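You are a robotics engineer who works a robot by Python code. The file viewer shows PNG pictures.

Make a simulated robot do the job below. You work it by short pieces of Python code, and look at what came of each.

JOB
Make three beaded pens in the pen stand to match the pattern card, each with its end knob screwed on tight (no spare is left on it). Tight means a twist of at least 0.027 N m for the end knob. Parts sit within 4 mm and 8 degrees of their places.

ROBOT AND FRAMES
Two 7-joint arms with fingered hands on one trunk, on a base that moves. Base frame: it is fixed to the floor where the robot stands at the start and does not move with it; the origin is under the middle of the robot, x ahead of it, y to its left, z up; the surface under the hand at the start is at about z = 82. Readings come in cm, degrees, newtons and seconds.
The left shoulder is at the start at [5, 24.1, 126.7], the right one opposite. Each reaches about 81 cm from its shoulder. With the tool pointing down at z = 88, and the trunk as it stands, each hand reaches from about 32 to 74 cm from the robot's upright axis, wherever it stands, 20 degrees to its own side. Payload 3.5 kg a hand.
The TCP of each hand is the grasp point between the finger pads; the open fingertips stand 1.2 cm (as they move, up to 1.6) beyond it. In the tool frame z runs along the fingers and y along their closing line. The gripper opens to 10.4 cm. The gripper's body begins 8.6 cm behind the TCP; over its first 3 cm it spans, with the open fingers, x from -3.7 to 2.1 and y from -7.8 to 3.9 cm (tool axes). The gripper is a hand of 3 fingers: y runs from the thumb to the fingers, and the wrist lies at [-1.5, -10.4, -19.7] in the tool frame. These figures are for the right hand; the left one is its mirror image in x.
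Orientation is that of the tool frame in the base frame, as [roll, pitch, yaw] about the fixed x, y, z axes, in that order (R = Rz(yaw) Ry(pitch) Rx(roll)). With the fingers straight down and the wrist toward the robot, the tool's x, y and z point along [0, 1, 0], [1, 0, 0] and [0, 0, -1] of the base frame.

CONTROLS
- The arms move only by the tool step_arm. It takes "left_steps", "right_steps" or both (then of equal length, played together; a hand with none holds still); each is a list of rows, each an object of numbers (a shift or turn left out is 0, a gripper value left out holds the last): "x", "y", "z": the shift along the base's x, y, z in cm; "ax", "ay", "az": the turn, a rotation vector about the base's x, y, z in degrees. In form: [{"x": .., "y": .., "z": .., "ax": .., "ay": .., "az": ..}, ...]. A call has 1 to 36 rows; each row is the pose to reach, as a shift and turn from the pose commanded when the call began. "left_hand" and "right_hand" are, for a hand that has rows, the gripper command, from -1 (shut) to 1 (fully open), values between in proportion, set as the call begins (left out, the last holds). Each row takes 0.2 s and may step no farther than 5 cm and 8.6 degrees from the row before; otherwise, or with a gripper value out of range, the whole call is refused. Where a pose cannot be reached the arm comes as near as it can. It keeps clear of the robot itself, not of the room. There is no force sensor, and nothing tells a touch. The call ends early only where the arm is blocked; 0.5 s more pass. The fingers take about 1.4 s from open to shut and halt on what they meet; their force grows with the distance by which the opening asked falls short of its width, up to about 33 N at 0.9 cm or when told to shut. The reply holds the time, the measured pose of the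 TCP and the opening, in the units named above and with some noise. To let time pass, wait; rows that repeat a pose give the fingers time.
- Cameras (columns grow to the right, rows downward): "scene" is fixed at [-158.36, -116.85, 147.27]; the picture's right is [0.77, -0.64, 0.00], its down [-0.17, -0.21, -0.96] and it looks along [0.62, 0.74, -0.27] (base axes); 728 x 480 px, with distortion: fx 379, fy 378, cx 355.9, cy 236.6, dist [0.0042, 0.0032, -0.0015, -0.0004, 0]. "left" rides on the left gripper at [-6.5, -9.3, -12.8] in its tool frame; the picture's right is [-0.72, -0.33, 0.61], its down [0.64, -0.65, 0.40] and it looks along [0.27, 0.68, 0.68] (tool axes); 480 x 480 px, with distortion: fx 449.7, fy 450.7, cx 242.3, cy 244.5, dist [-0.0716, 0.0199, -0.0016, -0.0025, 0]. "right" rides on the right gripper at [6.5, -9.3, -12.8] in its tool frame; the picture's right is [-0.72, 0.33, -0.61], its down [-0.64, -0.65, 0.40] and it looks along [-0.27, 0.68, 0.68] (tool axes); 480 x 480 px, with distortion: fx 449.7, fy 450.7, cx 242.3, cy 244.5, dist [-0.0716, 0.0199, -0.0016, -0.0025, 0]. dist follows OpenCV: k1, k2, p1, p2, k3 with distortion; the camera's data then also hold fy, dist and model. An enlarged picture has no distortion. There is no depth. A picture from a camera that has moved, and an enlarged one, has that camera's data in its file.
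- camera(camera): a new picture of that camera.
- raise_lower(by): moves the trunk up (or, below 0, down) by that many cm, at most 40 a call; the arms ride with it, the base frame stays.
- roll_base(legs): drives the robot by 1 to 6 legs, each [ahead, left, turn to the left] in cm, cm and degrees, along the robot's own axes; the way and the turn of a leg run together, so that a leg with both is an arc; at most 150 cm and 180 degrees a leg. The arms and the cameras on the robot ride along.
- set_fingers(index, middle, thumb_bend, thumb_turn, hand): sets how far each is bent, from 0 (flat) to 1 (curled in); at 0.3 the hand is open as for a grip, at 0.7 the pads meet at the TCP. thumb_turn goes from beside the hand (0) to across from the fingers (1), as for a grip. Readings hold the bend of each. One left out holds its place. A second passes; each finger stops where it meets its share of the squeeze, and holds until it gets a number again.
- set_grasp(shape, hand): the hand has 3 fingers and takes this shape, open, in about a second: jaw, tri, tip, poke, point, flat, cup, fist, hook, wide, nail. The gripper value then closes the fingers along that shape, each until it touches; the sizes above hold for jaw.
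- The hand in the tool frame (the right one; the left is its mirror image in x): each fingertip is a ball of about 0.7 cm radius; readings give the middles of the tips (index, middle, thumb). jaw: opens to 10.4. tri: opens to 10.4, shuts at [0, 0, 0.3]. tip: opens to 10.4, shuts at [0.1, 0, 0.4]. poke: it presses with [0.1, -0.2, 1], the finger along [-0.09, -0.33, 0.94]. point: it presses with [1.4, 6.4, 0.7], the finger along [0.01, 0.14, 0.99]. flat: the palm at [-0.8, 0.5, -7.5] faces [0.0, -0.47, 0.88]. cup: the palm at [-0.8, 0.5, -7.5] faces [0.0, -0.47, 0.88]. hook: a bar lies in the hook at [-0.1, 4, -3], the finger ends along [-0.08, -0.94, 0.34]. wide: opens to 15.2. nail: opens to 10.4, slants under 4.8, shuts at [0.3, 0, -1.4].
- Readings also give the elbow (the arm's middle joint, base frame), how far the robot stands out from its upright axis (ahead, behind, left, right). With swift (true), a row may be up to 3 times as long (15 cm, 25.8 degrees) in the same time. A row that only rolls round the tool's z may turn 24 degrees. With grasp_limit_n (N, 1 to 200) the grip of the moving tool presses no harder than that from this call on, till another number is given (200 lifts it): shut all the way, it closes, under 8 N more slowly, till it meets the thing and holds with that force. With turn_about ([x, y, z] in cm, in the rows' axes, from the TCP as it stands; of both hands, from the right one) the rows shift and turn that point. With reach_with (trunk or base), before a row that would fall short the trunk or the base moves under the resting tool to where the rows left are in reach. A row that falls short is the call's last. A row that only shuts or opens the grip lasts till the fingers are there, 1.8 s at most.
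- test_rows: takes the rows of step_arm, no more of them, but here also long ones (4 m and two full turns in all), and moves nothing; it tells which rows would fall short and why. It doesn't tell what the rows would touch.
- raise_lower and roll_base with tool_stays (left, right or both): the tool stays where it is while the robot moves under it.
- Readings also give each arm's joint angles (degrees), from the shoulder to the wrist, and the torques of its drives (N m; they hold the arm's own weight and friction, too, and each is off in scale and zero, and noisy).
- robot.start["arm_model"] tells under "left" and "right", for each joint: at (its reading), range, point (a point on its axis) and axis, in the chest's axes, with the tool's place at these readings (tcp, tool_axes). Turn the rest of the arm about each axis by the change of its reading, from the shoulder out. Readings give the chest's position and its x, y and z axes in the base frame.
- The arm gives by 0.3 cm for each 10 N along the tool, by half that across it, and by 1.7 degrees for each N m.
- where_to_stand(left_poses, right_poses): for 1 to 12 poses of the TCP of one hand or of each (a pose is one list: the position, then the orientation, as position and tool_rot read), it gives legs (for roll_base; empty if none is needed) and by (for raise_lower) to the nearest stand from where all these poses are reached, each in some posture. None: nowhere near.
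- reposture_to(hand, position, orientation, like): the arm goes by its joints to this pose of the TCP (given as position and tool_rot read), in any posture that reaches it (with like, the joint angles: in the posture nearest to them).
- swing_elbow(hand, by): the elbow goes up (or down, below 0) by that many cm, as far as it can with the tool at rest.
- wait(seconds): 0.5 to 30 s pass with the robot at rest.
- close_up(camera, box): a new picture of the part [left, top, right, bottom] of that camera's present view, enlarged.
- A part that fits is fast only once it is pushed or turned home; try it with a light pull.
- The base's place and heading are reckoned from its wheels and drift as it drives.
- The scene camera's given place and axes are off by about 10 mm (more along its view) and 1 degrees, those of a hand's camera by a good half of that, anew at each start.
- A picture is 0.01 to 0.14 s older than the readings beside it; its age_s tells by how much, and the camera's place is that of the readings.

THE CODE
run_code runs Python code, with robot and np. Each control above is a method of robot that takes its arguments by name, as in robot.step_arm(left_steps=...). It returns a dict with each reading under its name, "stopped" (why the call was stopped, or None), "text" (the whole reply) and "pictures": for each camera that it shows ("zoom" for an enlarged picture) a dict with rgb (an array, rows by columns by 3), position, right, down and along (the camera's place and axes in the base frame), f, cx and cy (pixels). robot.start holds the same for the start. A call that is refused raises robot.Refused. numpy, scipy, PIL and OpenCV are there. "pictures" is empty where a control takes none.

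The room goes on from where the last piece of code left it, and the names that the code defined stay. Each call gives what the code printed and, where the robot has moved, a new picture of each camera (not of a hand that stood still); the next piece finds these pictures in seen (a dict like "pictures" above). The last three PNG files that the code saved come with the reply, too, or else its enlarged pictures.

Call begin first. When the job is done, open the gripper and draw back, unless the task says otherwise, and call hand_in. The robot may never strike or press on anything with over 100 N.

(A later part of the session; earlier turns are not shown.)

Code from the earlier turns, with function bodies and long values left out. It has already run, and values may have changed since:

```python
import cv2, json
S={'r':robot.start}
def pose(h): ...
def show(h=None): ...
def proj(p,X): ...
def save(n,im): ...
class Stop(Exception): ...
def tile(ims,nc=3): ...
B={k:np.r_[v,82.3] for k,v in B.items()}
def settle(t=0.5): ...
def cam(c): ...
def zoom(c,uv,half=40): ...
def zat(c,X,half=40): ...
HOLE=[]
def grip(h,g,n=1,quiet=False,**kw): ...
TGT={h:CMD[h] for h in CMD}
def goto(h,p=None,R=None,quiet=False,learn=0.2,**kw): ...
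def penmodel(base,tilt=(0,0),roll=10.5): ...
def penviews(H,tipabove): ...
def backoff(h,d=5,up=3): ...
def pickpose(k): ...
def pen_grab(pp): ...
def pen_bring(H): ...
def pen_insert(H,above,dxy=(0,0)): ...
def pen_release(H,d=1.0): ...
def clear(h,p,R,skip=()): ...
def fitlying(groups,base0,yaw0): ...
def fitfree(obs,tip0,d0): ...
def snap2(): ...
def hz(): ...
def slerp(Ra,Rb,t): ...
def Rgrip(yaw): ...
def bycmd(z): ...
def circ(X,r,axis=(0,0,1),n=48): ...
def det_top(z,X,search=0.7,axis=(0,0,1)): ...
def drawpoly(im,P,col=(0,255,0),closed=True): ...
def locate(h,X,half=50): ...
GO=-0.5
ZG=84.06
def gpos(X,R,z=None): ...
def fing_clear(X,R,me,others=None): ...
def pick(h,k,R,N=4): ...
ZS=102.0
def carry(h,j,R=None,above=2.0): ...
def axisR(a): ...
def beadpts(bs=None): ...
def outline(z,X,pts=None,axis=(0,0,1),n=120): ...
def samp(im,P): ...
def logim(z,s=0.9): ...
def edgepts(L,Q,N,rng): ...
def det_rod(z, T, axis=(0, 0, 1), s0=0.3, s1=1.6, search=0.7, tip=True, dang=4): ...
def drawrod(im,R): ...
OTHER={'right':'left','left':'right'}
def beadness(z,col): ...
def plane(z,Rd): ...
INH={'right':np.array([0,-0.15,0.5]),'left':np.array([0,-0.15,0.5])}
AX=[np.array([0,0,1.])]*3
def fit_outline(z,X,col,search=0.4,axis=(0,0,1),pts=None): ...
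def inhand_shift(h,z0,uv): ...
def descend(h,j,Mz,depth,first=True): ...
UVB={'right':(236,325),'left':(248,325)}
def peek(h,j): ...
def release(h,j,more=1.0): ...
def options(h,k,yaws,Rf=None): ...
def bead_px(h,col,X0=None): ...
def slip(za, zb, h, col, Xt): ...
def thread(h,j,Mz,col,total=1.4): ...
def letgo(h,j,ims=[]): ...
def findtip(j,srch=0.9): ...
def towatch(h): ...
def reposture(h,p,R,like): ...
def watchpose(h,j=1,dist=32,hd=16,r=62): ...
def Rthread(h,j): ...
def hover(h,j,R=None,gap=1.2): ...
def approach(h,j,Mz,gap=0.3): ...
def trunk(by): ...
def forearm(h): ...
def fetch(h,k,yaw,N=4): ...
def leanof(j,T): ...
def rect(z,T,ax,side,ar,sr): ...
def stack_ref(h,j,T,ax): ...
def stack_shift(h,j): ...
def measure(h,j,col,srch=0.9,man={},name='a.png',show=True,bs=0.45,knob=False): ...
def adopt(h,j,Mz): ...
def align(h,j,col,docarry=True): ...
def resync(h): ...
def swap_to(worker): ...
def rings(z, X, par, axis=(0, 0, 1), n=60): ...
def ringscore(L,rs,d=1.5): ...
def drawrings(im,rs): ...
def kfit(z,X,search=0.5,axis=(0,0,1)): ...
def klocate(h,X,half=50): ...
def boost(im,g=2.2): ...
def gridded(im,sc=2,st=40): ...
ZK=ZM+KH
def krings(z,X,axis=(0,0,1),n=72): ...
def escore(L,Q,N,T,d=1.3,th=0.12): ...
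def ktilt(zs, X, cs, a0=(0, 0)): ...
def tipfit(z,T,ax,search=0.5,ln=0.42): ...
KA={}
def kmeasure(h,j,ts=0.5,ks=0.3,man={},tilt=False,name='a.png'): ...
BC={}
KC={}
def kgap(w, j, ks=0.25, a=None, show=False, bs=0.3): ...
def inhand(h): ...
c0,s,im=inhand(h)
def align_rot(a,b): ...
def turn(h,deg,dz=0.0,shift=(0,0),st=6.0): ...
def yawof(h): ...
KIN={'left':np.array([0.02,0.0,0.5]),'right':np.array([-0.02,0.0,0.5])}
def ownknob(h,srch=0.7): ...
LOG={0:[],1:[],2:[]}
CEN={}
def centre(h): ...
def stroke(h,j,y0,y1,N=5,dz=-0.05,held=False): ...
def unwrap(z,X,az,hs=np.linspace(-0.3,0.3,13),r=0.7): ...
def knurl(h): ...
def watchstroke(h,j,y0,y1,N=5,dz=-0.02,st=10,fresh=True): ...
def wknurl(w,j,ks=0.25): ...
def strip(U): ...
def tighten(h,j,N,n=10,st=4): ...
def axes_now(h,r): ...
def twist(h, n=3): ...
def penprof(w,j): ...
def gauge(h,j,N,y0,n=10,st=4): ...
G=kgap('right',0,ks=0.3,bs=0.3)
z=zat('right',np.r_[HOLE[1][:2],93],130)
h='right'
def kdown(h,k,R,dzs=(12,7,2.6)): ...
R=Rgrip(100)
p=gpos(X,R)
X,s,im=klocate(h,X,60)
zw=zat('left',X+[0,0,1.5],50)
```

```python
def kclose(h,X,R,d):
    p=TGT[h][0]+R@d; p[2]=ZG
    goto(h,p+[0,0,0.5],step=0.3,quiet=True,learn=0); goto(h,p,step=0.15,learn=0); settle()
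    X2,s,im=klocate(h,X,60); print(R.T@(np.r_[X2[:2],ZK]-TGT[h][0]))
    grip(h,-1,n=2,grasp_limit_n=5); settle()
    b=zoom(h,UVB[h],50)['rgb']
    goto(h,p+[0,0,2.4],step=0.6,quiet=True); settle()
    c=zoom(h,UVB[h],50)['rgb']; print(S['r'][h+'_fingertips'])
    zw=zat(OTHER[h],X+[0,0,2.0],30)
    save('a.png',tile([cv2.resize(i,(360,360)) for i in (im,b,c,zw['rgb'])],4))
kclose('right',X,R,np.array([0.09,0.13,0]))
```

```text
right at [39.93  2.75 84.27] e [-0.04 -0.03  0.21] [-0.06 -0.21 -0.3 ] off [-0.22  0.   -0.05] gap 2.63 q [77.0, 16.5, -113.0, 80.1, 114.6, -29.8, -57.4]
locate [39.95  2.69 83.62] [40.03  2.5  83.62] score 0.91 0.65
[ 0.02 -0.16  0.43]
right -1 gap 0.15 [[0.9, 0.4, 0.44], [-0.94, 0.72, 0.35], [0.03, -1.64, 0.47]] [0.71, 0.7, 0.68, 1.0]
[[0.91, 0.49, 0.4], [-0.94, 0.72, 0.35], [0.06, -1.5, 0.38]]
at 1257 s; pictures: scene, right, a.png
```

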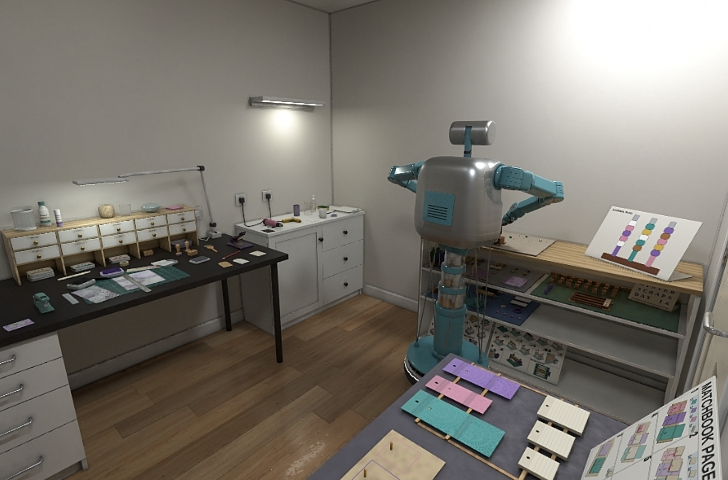

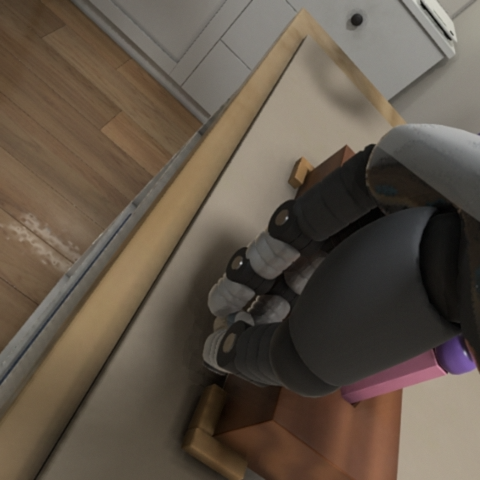

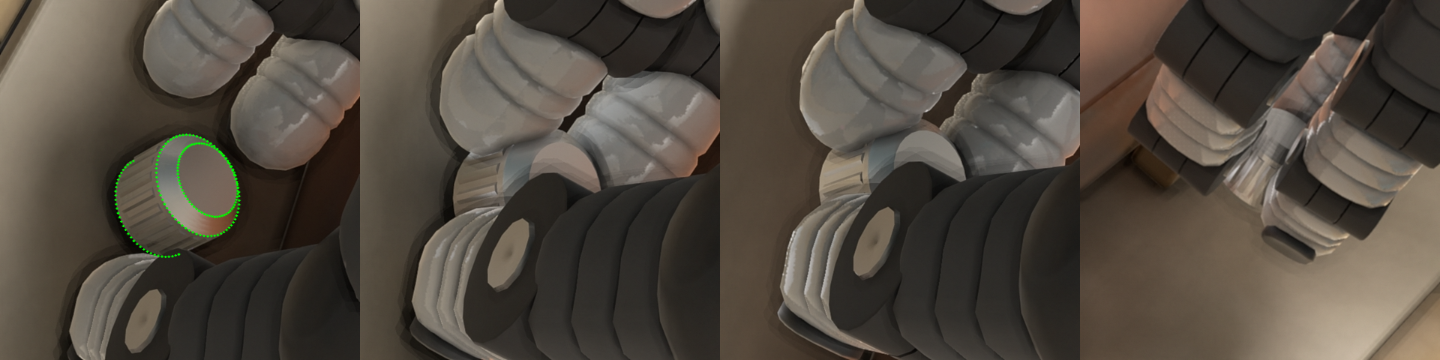

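```python
del B['n1']
goto(h,np.r_[TGT[h][0][:2],ZS+0.5],step=2,quiet=True)
INH['right']=np.array([-0.1,-0.3,0.6])
hover('right',1,gap=2.4); print(yawof(h))
Mz=kmeasure('right',1,ts=0.6,ks=0.35,tilt=True)
```

```text
[105.4, -0.6, -113.0, 101.8, 52.5, -64.3, 98.3]
20.096932461366443
tip [44.    9.84 97.83] lean [-1.14 -1.86] | in hand [-0.01 -0.23  0.69] tilt [-3.99 -1.99] | lat mm [-1.34  1.95] gap 2.24 | tip 0.67/0.68 0.83/0.66 knob 0.60/0.85 0.48/0.66
at 1264 s; pictures: scene, right, a.png
```

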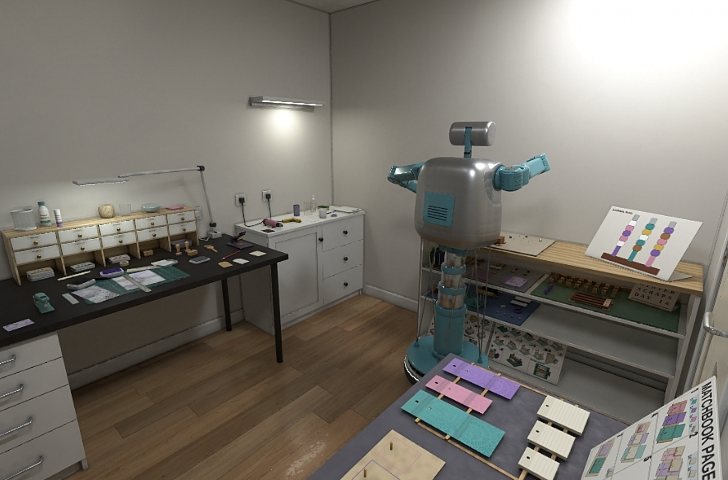

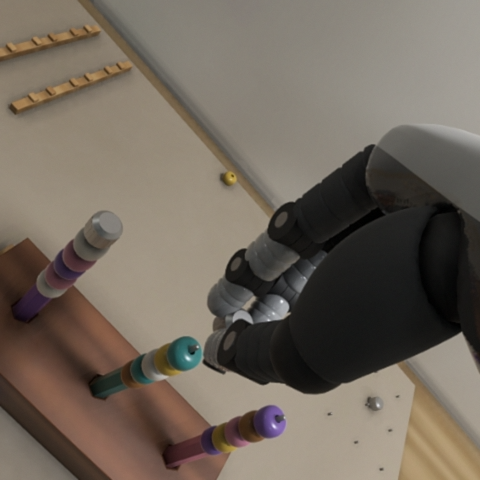

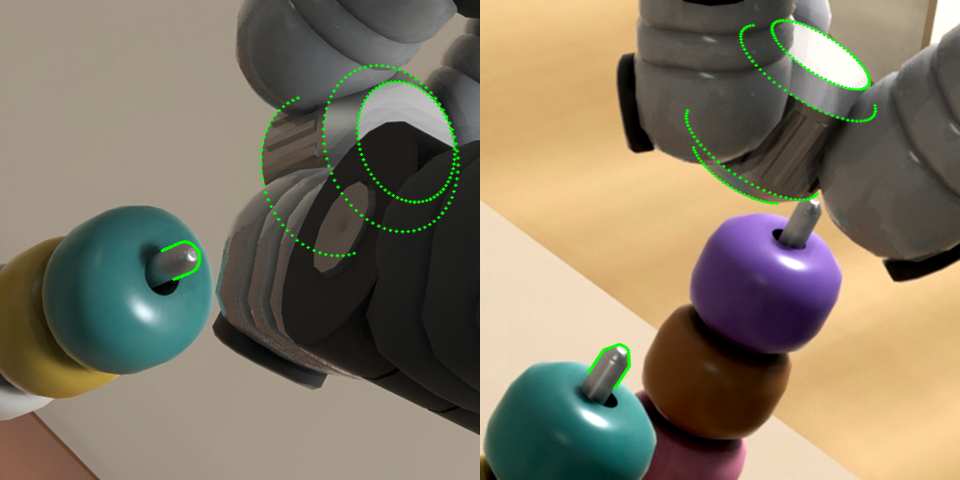

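```python
for sg in (-1,1):
    rows=[{'z':-2.5,'az':sg*8.0*(i+1)} for i in range(20)]
    print(robot.test_rows(right_steps=rows)['text'][:400]); print()
def square(h,Mz):
    p,R=TGT[h]; C=p+R@Mz['inh']; R2=align_rot(Mz['a'],Mz['ax'])@R
    goto(h,C-R2@Mz['inh'],R2,quiet=True,learn=0); settle()
adopt(h,1,Mz); square(h,Mz); Mz=kmeasure('right',1,ts=0.3,ks=0.3,tilt=True,name='b.png')
approach('right',1,Mz); Mz=kmeasure('right',1,ts=0.25,ks=0.3)
```

```text
right hand would fall short: row 10, 11, 12, 13, 14, 15, 16, 17, 18, 19, 20 (row 10: joint 2, 6 at its end (1 is at the shoulder); short by 0.0 cm and 7.0 degrees; no clear posture reaches the last pose from here; it does with the base 7.1 cm ahead and 7.1 to the left; it does with the tool turned by [19.0, -23.0, 0.0] degrees about the base axes; with reach_with the robot looks for a place from w

right hand would fall short: row 17, 18, 19, 20 (row 17: joint 2 at its end (1 is at the shoulder); short by 0.2 cm and 7.0 degrees; no clear posture reaches the last pose from here; it does with the base 7.1 cm ahead and 7.1 to the left; it does with the tool turned by [0.0, -30.0, 0.0] degrees about the base axes; with reach_with the robot looks for a place from which the rows are in reach)
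righ

tip [43.98  9.89 97.86] lean [-1.22 -1.67] | in hand [ 0.05 -0.16  0.66] tilt [-2. -2.] | lat mm [-0.81  2.25] gap 2.25 | tip 0.66/0.71 0.88/0.67 knob 0.63/0.82 0.47/0.64
stack [0.2  0.72 0.03] 0.98 tip moved [ 0.   -0.    0.04]
tip [43.98  9.89 97.86] lean [-1.22 -1.67] | in hand [-0.03 -0.17  0.64] tilt [-2. -2.] | lat mm [ 0.14 -0.84] gap 0.32 | tip 0.85/0.57 0.00/0.00 knob 0.61/0.68 0.45/0.71
at 1269 s; pictures: scene, right, b.png, a.png
```

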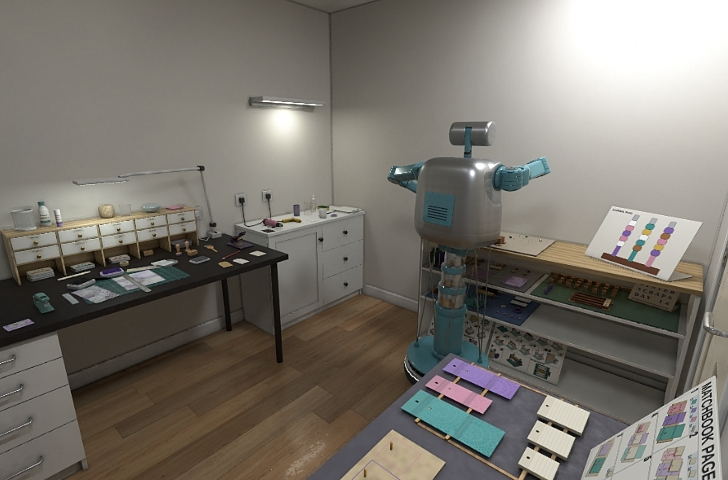

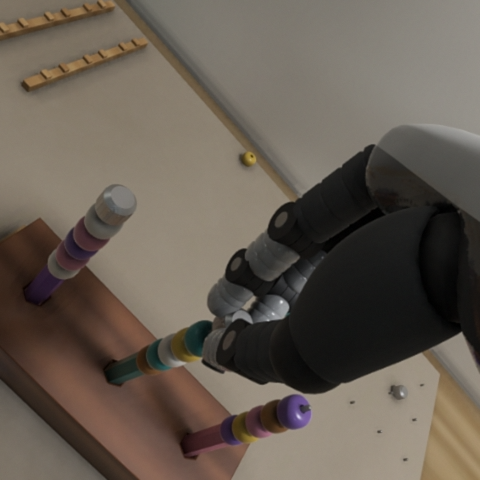

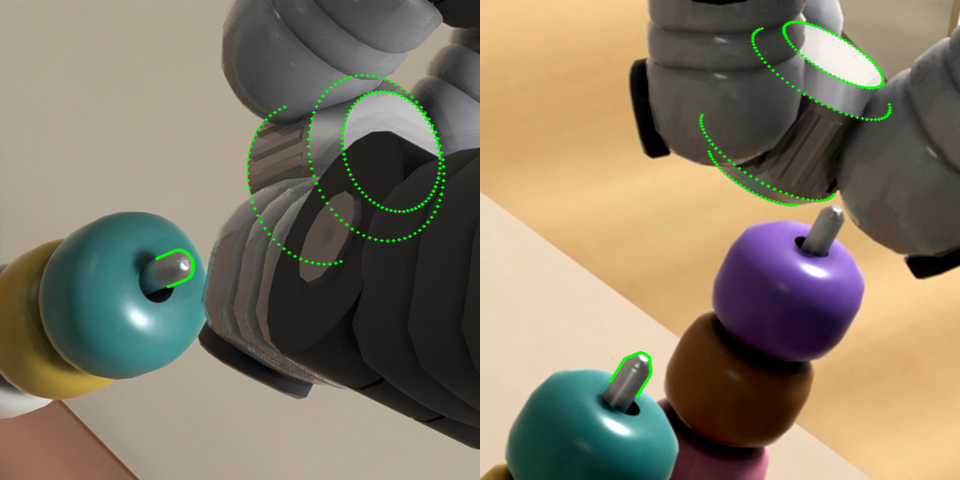

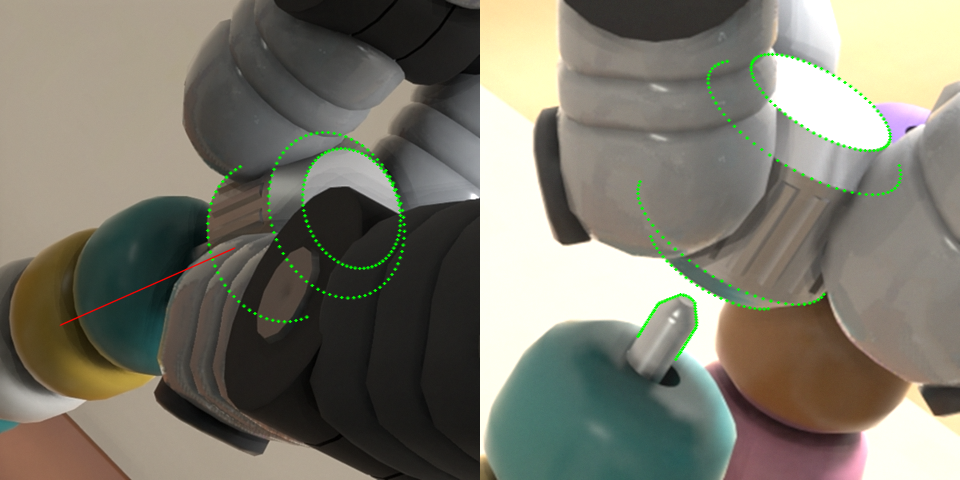

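```python
j=1; adopt(h,j,Mz); p=TGT[h][0]
goto(h,p-Mz['lat']-(Mz['gap']-0.12)*AX[j],step=0.08,quiet=True,learn=0); settle()
Mz=kmeasure(h,j,ts=0.15,ks=0.3)
```

```text
stack [0.12 0.43 0.02] 0.98 tip moved [ 0.02  0.02 -0.66]
tip [43.98  9.89 97.79] lean [-1.22 -1.67] | in hand [ 0.02 -0.18  0.65] tilt [-2. -2.] | lat mm [-0.23  0.49] gap 0.18 | tip 0.49/0.79 0.00/0.00 knob 0.61/0.60 0.45/0.70
at 1270 s; pictures: scene, a.png
```

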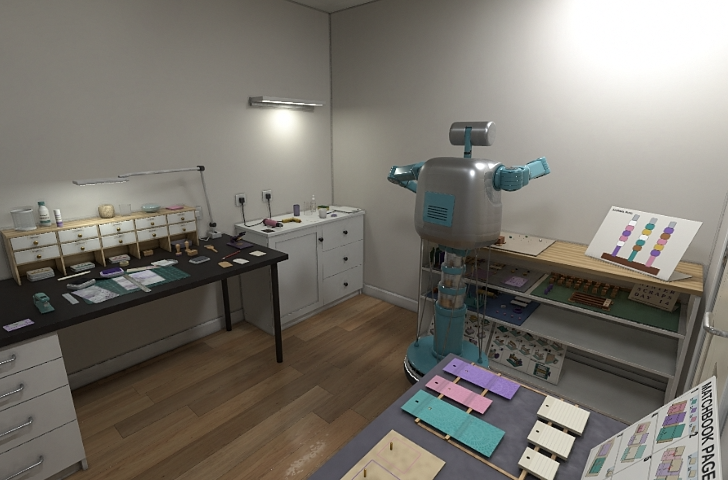

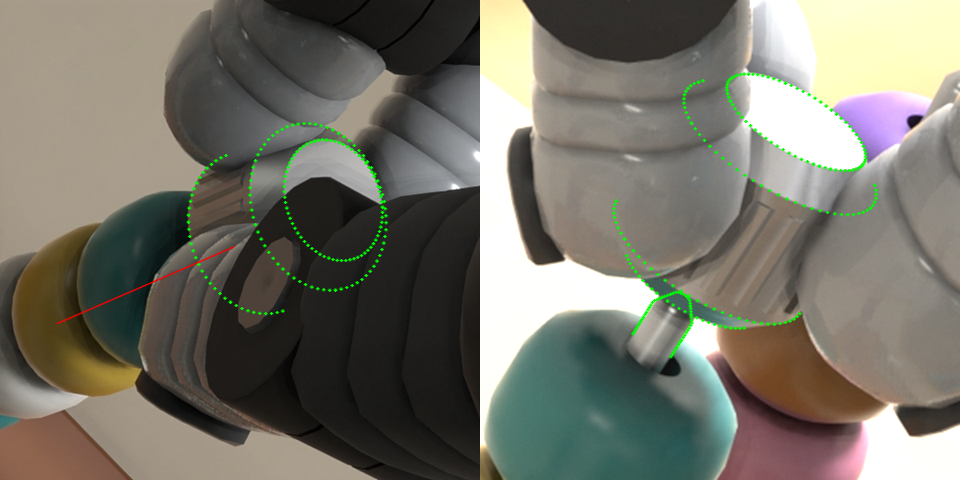

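```python
def seat(h,j,Mz,n=5):
    global c0
    w=OTHER[h]; KC[j]=Mz['X'].copy(); BC[j]=Mz['T']-1.15*AX[j]
    G=kgap(w,j,a=Mz['a']); c0,s,im=inhand(h); print(round(G['g'],3),round(G['lat'],3),G['B'],G['sb'],G['sk'],s); ims=[G['im']]; gs=[G['g']]
    for i in range(n):
        goto(h,TGT[h][0]-0.1*AX[j]-(0.5*Mz['lat'] if i==0 else 0),step=0.05,quiet=True,learn=0); settle(); KC[j]=KC[j]-0.05*AX[j]
        G=kgap(w,j,a=Mz['a'],ks=0.2); c,s,im=inhand(h); print(round(G['g'],3),round(G['lat'],3),G['B'],'slip',c-c0,round(s,2)); ims.append(G['im']); gs.append(G['g'])
        if np.linalg.norm(c-c0)>0.06 or (G['g']<0.42 and gs[-2]-gs[-1]<0.03): break
    save('a.png',tile([cv2.resize(i,(360,360)) for i in ims[-4:]],4))
seat(h,j,Mz)
```

```text
0.614 0.034 [43.97  9.9  96.73] 0.4527161147057244 0.5948898792266846 0.45245710015296936
0.521 0.031 [43.97  9.9  96.73] slip [-0. -0.] 0.45
0.464 0.048 [43.96  9.89 96.67] slip [0. 0.] 0.45
0.329 0.038 [43.96  9.89 96.69] slip [-0.01 -0.  ] 0.45
0.334 0.076 [43.93  9.86 96.66] slip [ 0.01 -0.01] 0.46
at 1274 s; pictures: scene, right, a.png
```

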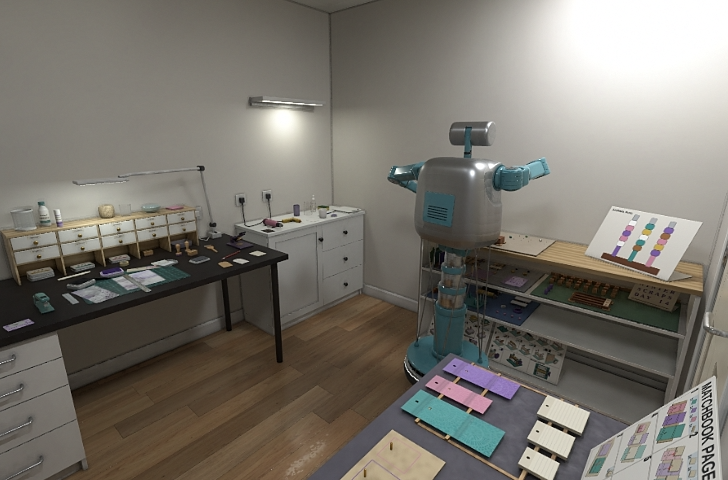

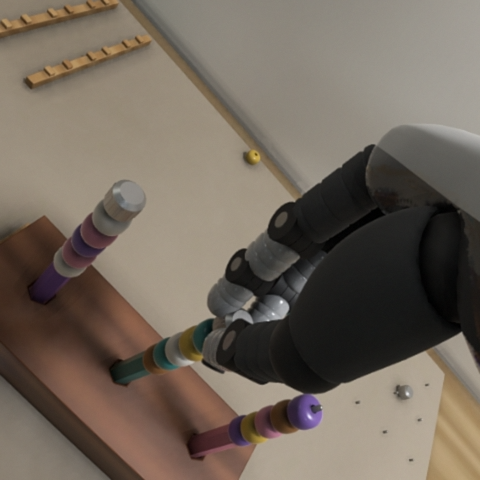

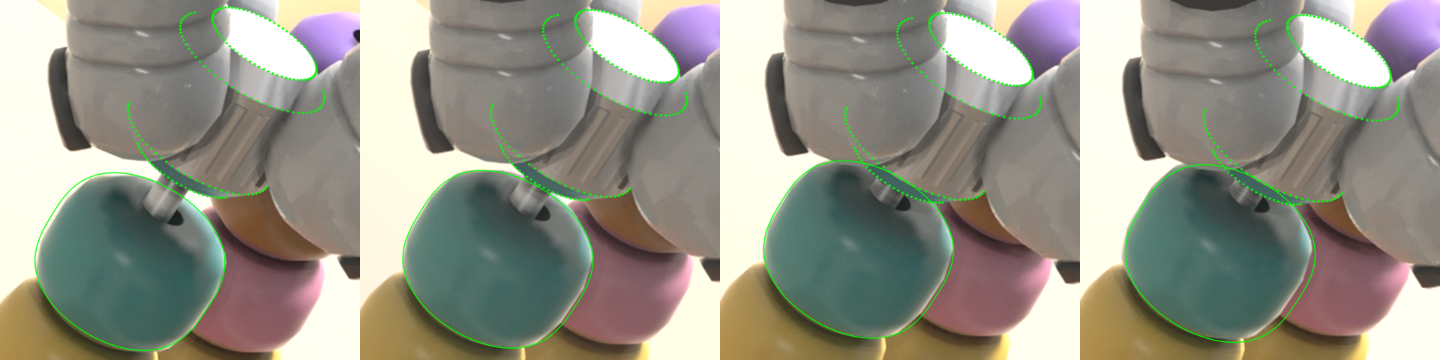

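```python
KIN0={k:v.copy() for k,v in KIN.items()}
def upright(h,j,cen):
    CEN[j]=np.array(cen); p,R=TGT[h]; C=p+R@KIN[h]; R2=align_rot(R@KA[h],np.array([0,0,1.]))@R; sh=np.r_[CEN[j]-C[:2],0]; print('shift',sh)
    goto(h,C+sh-R2@KIN[h],R2,step=0.1,quiet=True,learn=0); settle()
    BC[j]=BC[j]+sh*0.9; KC[j]=KC[j]+sh; AX[j]=np.array([0,0,1.])
def pull(h,j,dz=0.3):
    w=OTHER[h]; p=TGT[h][0].copy(); uv=proj(cam(w),BC[j]-[0,0,2])[0]; a=zoom(w,uv,45)['rgb']
    goto(h,p+[0,0,dz],step=0.07,quiet=True,learn=0); settle(); b=zoom(w,uv,45)['rgb']
    goto(h,p,step=0.07,quiet=True,learn=0); settle(); c=zoom(w,uv,45)['rgb']
    out=[]
    for i in (b,c):
        m=cv2.matchTemplate(i,a[190:290,195:285],cv2.TM_CCOEFF_NORMED); _,mx,_,(x,y)=cv2.minMaxLoc(m); out.append((x-195,y-190,round(mx,2)))
    print('bead stack moved (px)',out); return [a,b,c]
KIN['right']=np.array([-0.05,-0.25,0.55])
upright(h,j,(44.3,10.33))
G=kgap('left',j,ks=0.25); print(G['g'],G['B'])
turn(h,-60,-0.02); print(yawof(h),S['r'][h+'_joint angles'])
save('a.png',tile(pull(h,j)))
```

```text
shift [0.39 0.52 0.  ]
0.36378356919584576 [44.26 10.32 96.69]
-39.85856108774582 [80.4, -16.9, -91.6, 69.6, 48.3, -108.4, 123.1]
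bead stack moved (px) [(2, -8, 1.0), (-4, -1, 1.0)]
at 1283 s; pictures: scene, right, a.png
```

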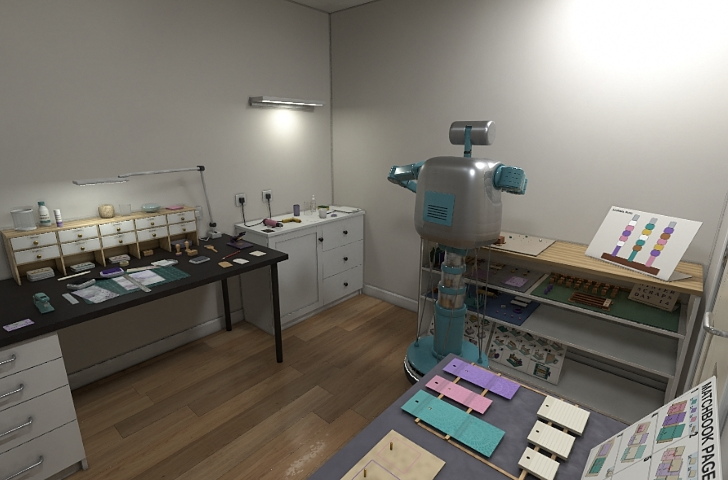

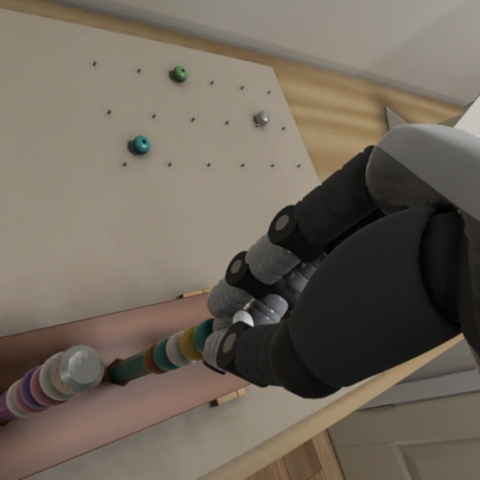

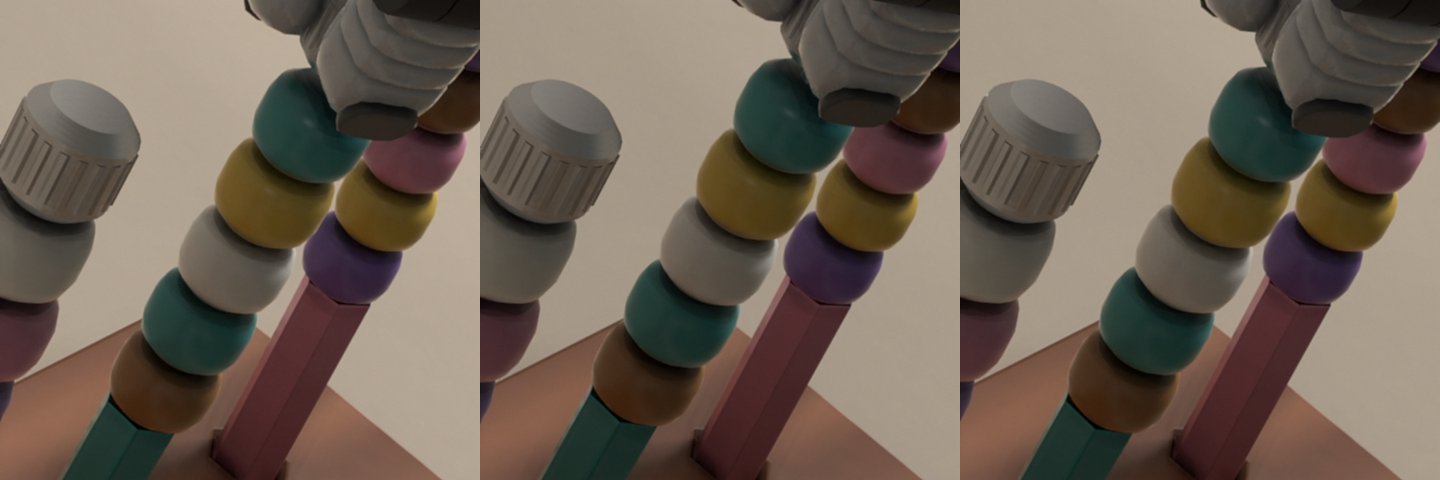

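```python
YV={0:-10,1:20,2:20}
def rstroke(h,j,y0,y1,N=5,dz=-0.025):
    w=OTHER[h]
    turn(h,y0-yawof(h),st=8.0); im0=centre(h)
    grip(h,-1,n=2,grasp_limit_n=N,quiet=True); settle()
    ft=np.array(S['r'][h+'_fingertips']); a=zoom(h,UVB[h],40)['rgb']
    assert 1.8<ft[:2,1].mean()-ft[2,1]<2.6,ft
    C=TGT[h][0]+TGT[h][1]@KIN[h]
    turn(h,y1-y0,dz,shift=(CEN[j]-C[:2]),st=7.0); b=zoom(h,UVB[h],40)['rgb']; ft2=np.array(S['r'][h+'_fingertips'])
    grip(h,-0.4,quiet=True); settle(); turn(h,YV[j]-y1,st=8.0)
    G=kgap(w,j,ks=0.55,bs=0.55); LOG[j].append(float(round(G['g'],3)))
    print(f"\n tips {ft[:,1]}->{ft2[:,1]} gap {G['g']:.3f} lat {G['lat']:.2f} bead {G['B']} knob {G['K']} sk {G['sk']:.2f} z {TGT[h][0][2]:.2f}")
    return [im0,a,b,G['im']]
goto(h,TGT[h][0]+[0,0,0.05],quiet=True,learn=0)
grip(h,-0.4,quiet=True); settle()
p,R=TGT[h]; C=p+R@KIN[h]; KIN['right']=KIN0['right'].copy(); goto(h,np.r_[(C-R@KIN[h])[:2],p[2]],step=0.1,quiet=True,learn=0)
ims=[]
for i in range(2): ims+=rstroke('right',1,135,-35)
save('a.png',tile([cv2.resize(i,(360,360)) for i in ims],4)); print(LOG[1])
```

```text
off [-0.04 -0.  ]
 tips [ 1.07  0.93 -1.1 ]->[ 0.98  0.94 -1.08] gap 0.293 lat 0.05 bead [44.29 10.35 96.75] knob [44.34 10.38 98.3 ] sk 0.92 z 98.86
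  off [-0.13 -0.12]  off [-0.12 -0.03]
 tips [ 0.6   1.   -1.41]->[ 0.65  0.96 -1.41] gap 0.304 lat 0.04 bead [44.08 10.17 96.64] knob [44.1  10.19 98.19] sk 0.85 z 98.83
[0.293, 0.304]
at 1321 s; pictures: scene, right, a.png
```

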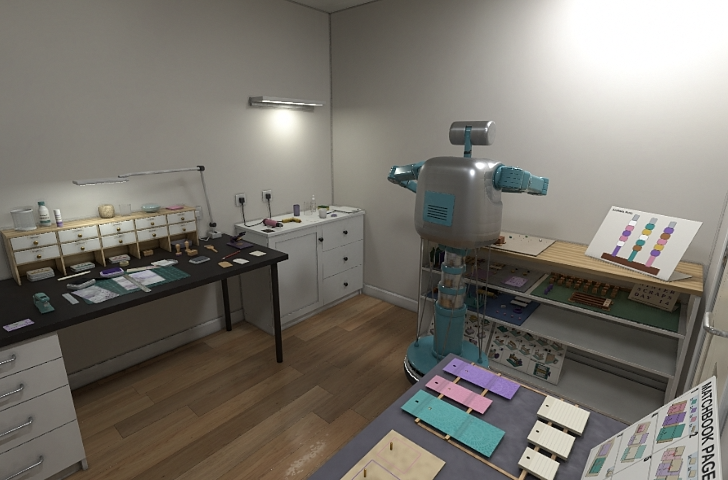

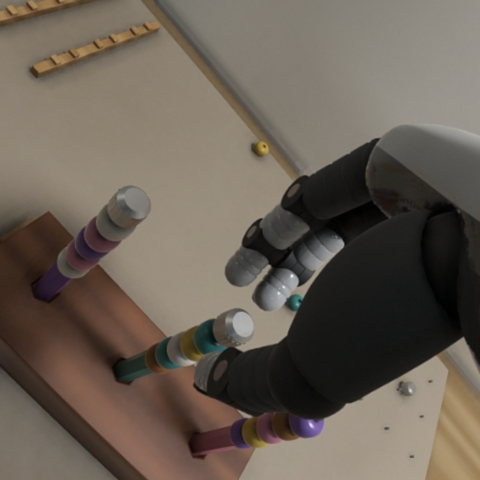

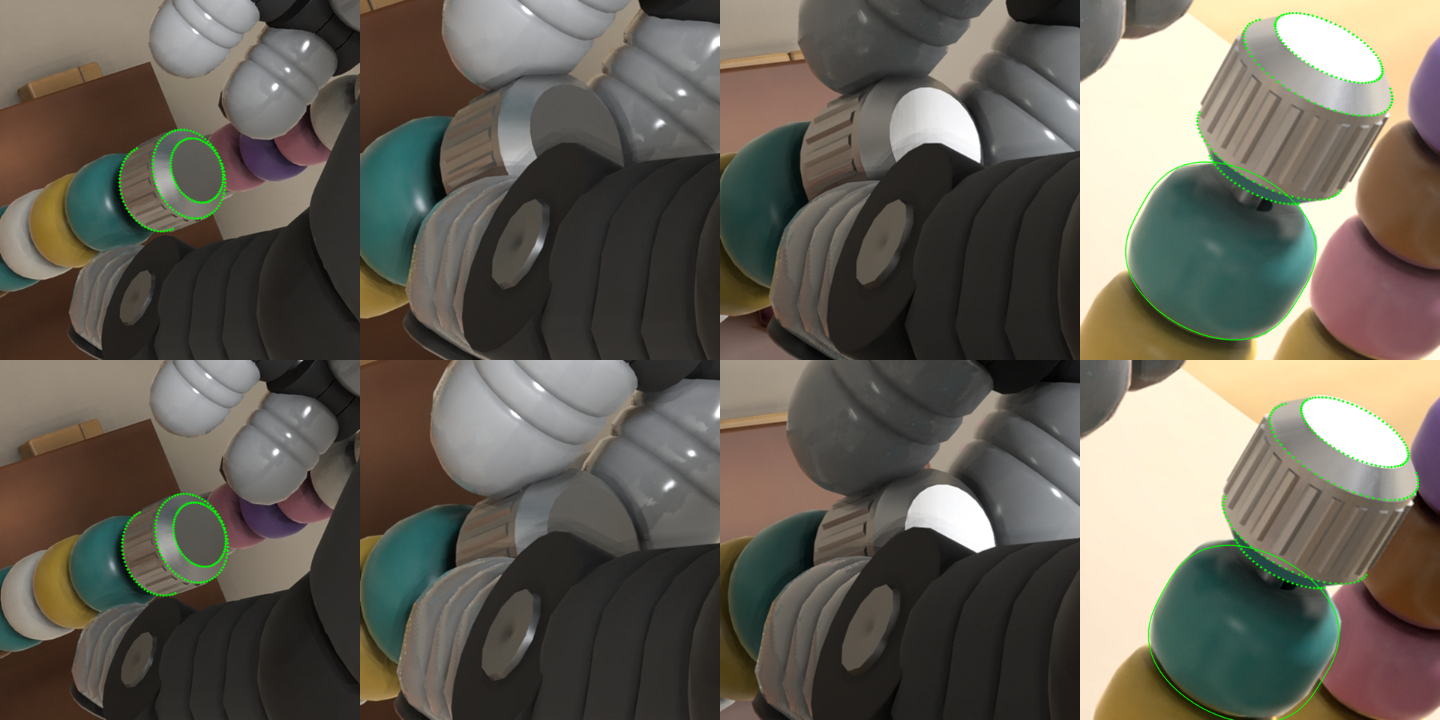

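```python
ims=[]
for i in range(4): ims+=rstroke('right',1,135,-35,dz=-0.03)
save('a.png',tile([cv2.resize(i,(360,360)) for i in ims[-8:]],4)); print(LOG[1])
```

```text
off [0.07 0.21]  off [0.06 0.02]
 tips [ 0.84  1.04 -1.21]->[ 0.87  0.95 -1.21] gap 0.357 lat 0.09 bead [44.24 10.3  96.62] knob [44.31 10.36 98.22] sk 0.85 z 98.80
  off [-0.18  0.01]  off [-0.07 -0.01]
 tips [ 0.83  0.83 -1.25]->[ 0.83  0.83 -1.25] gap 0.190 lat 0.03 bead [44.18 10.26 96.71] knob [44.21 10.28 98.15] sk 0.91 z 98.76
  off [-0.08  0.11]
 tips [ 1.02  0.94 -1.13]->[ 0.87  0.94 -1.11] gap 0.160 lat 0.05 bead [44.29 10.34 96.77] knob [44.33 10.37 98.18] sk 0.92 z 98.73
  off [-0.2  -0.03]  off [-0.05  0.11]
 tips [ 0.78  0.77 -1.32]->[ 0.54  0.89 -1.29] gap 0.118 lat 0.01 bead [44.1  10.19 96.68] knob [44.11 10.2  98.05] sk 0.86 z 98.70
[0.293, 0.304, 0.357, 0.19, 0.16, 0.118]
at 1390 s; pictures: scene, a.png
```

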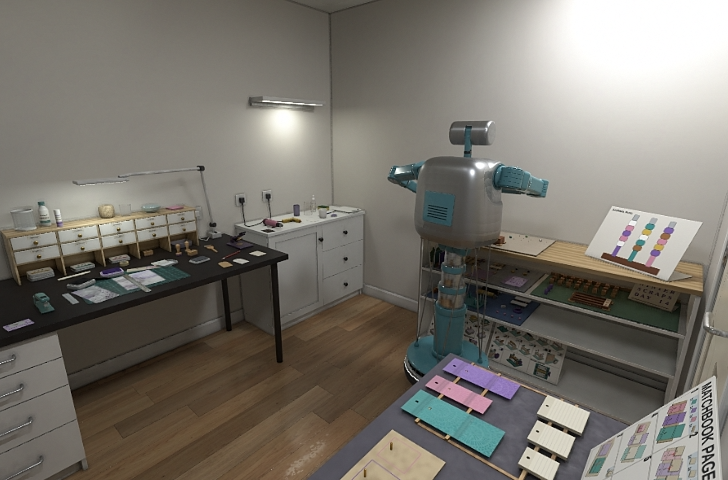

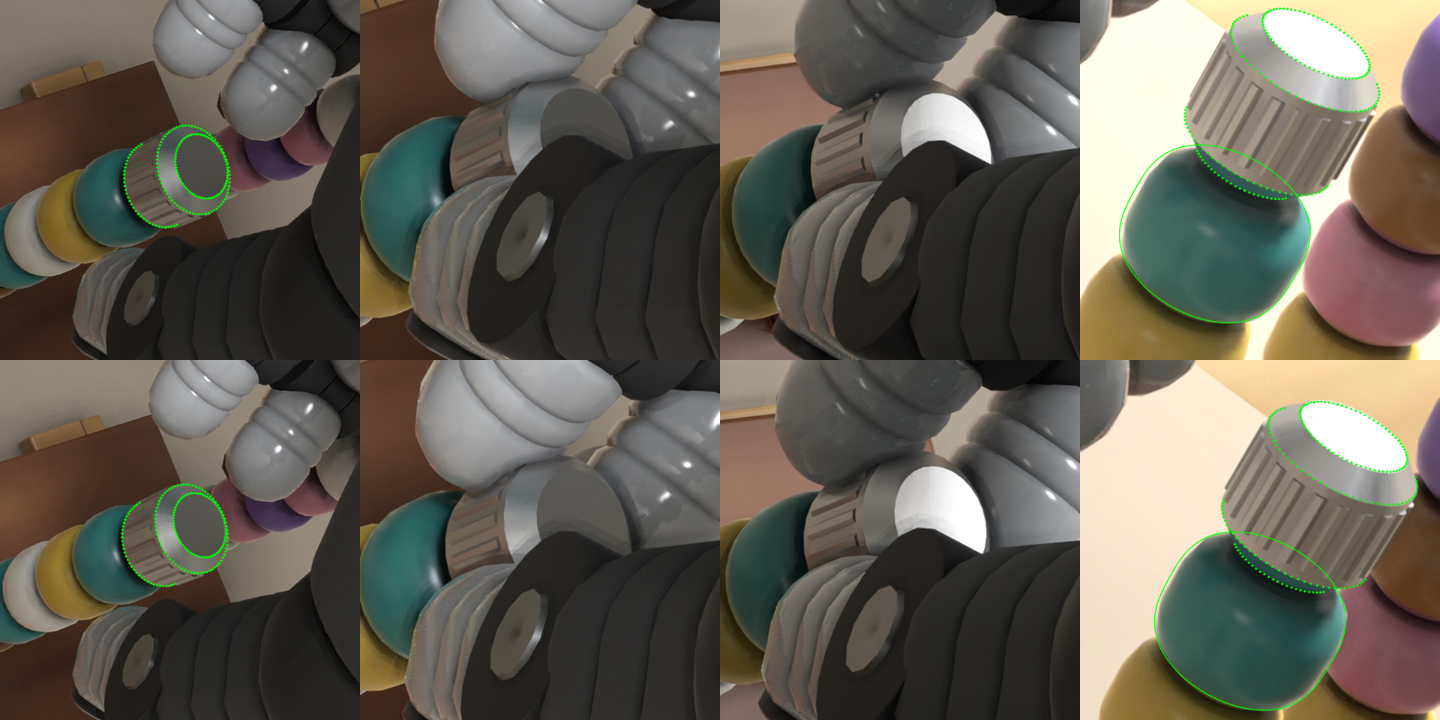

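```python
ims=rstroke('right',1,135,-35,dz=-0.03)
V,IM,TQ,FT,U=watchstroke('right',1,135,-35)
grip(h,-0.4,quiet=True); settle(); turn(h,55,st=8); G=kgap('left',1,ks=0.55,bs=0.55); print(G['g'])
save('a.png',V); save('b.png',tile([cv2.resize(i,(360,360)) for i in (ims[3],IM[0],IM[-1],G['im'])],4))
```

```text
off [-0.    0.18]  off [-0.01  0.02]
 tips [ 0.67  1.1  -1.17]->[ 0.59  1.08 -1.17] gap 0.098 lat 0.03 bead [44.15 10.23 96.78] knob [44.18 10.25 98.13] sk 0.92 z 98.67
  off [ 0.02 -0.02]
tips [ 0.96  1.12 -1.1 ]
0.057805288369834784
at 1439 s; pictures: scene, a.png, b.png
```

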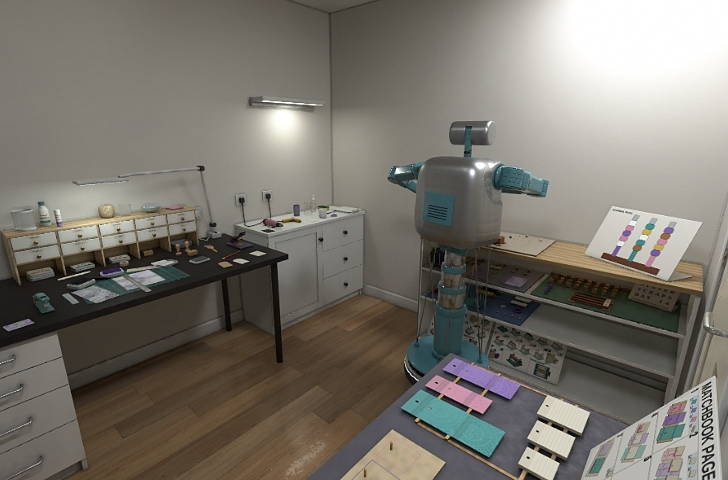

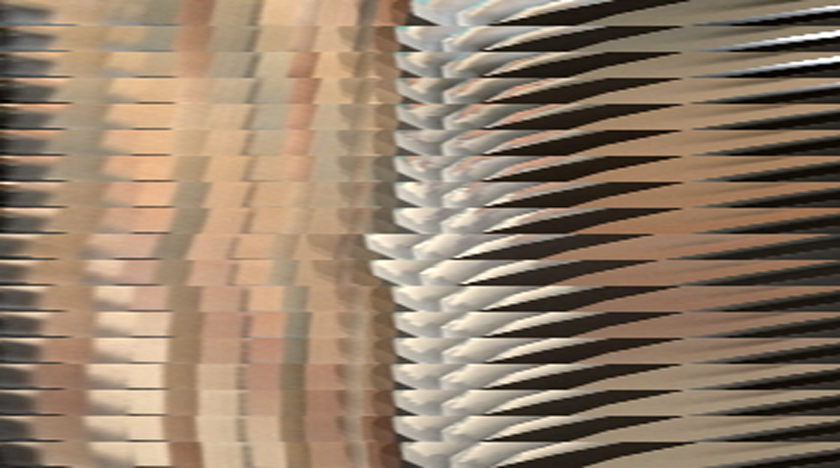

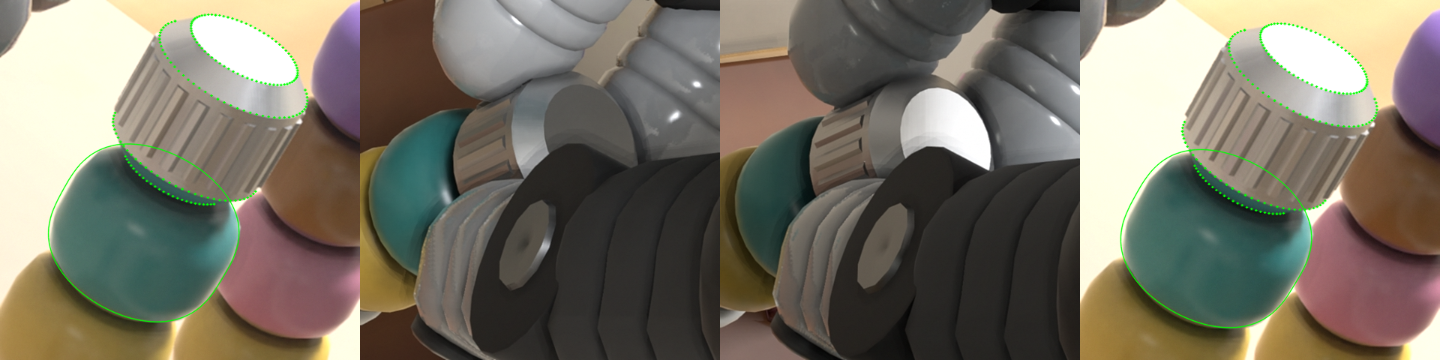

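```python
V,IM,TQ,FT,U=watchstroke('right',1,135,-35,dz=-0.01)
grip(h,-0.4,quiet=True); settle(); turn(h,55,st=8); G=kgap('left',1,ks=0.55,bs=0.55); print(G['g'])
save('a.png',V); save('b.png',tile([cv2.resize(i,(360,360)) for i in (IM[0],IM[-1],G['im'])],3))
```

```text
off [-0.06 -0.07]
tips [ 0.86  0.67 -1.45]
0.04856754864937329
at 1471 s; pictures: scene, a.png, b.png
```

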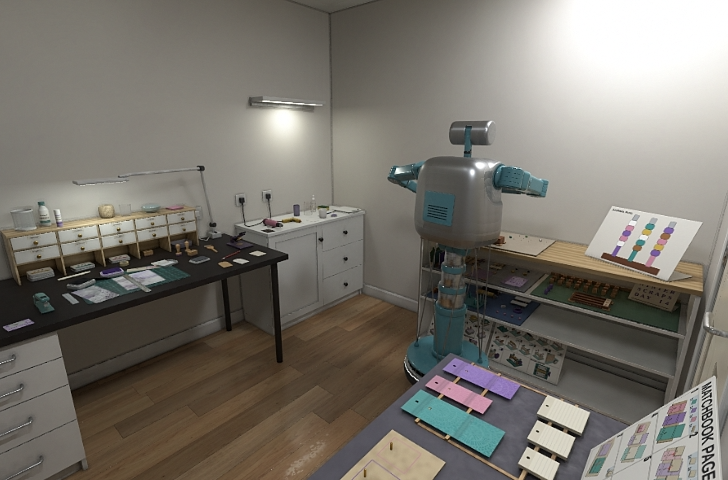

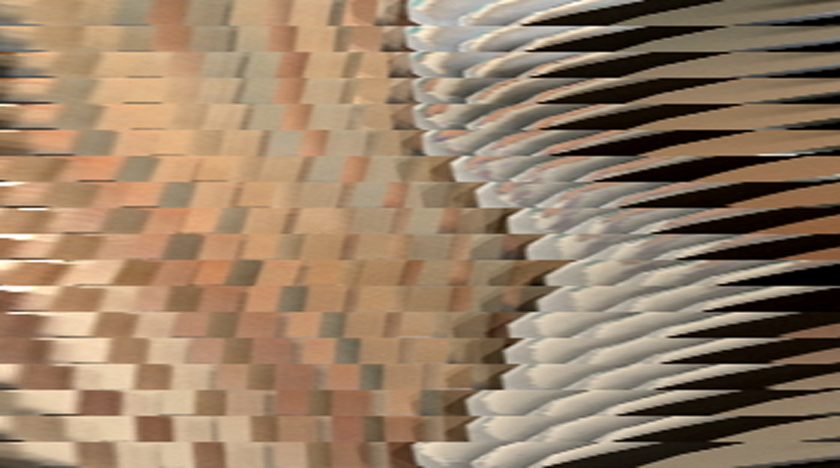

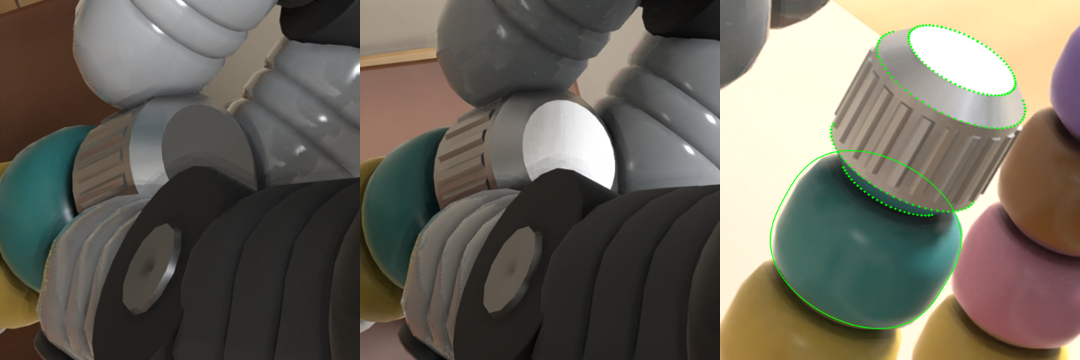

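```python
T0=gauge('right',1,0,42)
T1=gauge('right',1,10,42)
print('twist, mN m',np.round((T1-T0)*1000))
```

```text
0 [-39. -18. -23.   4.   5. -20.  21. -18.  -3. -36.   0.]
  off [-0.15  0.12]  off [-0.06 -0.01]
tips [ 0.57  1.13 -1.27]
tips [ 0.43  1.08 -1.13]
10 [-29. -13. -28.  27.   3.  24.  30.  36.  23.   2.  31.]
twist, mN m [ 9.  6. -5. 22. -2. 44.  9. 54. 25. 38. 30.]
at 1539 s; pictures: scene, right, a.png
```

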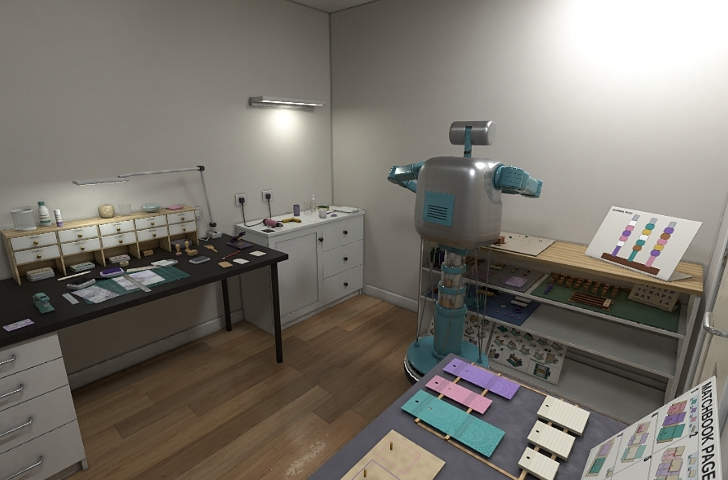

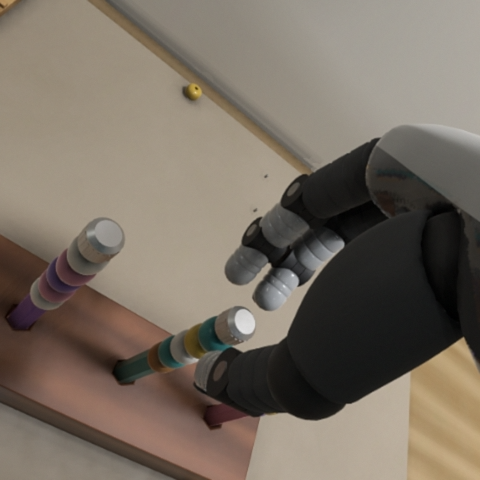

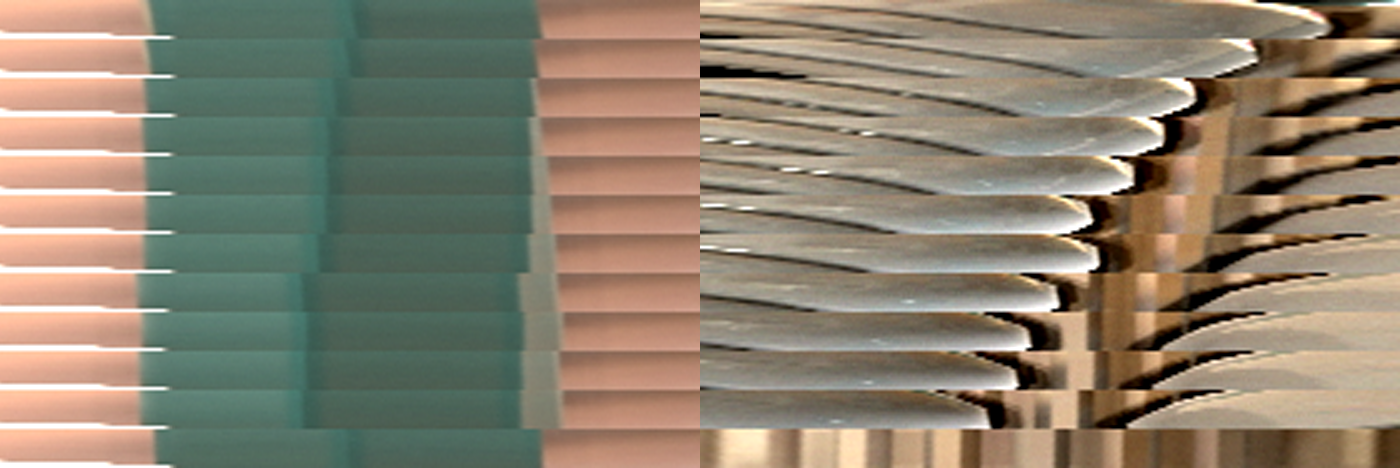

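```python
def evengrip(h,N):
    centre(h)
    for it in range(3):
        grip(h,-1,n=2,grasp_limit_n=4,quiet=True); ft=np.mean([settle()[h+'_fingertips'] for _ in range(2)],0); e=ft[1,1]-ft[0,1]; print('\ntips',ft[:,1],end='')
        if abs(e)<0.25 or it==2: break
        grip(h,-0.4,quiet=True); goto(h,TGT[h][0]+TGT[h][1]@[0.4*e*np.sign(ft[1,0]),0,0],step=0.1,quiet=True,learn=0); settle()
    grip(h,-1,n=3,grasp_limit_n=N,quiet=True); settle()
def gauge(h,j,N,y0,n=10,st=4,nr=3):
    w=OTHER[h]; turn(h,y0+6-yawof(h),st=8); turn(h,-6,st=3)
    if N: evengrip(h,N)
    T=[];P=[];W=[];U=[]
    for i in range(n+1):
        if i: turn(h,-st,0,st=4)
        T.append(twist(h,nr))
        if N: P.append(penprof(w,j)); W.append(wknurl(w,j,0.5 if i==0 else 0.2)[0]); U.append(knurl(h)[0])
    if N:
        print(' tips',np.array(S['r'][h+'_fingertips'])[:,1]); grip(h,-0.4,quiet=True); settle(); P.append(penprof(w,j)); W.append(wknurl(w,j,0.5)[0]); U.append(knurl(h)[0])
        save('a.png',np.hstack([cv2.resize(strip(x),(480,39*len(x))) for x in (P,W,U)]))
    print(N,np.round(np.array(T)*1000)); return np.array(T)
T0=gauge('right',1,0,34,n=12,nr=5)
T1=gauge('right',1,11,34,n=12,nr=5)
print('twist, mN m',np.round((T1-T0)*1000))
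```

```text
0 [-15. -15. -38. -18.  -2. -26. -19. -15. -18. -31. -22. -20. -29.]
  off [-0.24  0.09]  off [-0.04  0.02]
tips [ 0.91  0.8  -1.35] tips [ 0.84  0.77 -1.16]
11 [-11. -23. -10.  21.  -2.   5.   3.  -5.  28.  -3. -14. -56. -20.]
twist, mN m [  4.  -8.  28.  39.  -0.  30.  22.  10.  46.  29.   8. -35.   9.]
at 1644 s; pictures: scene, right, a.png
```

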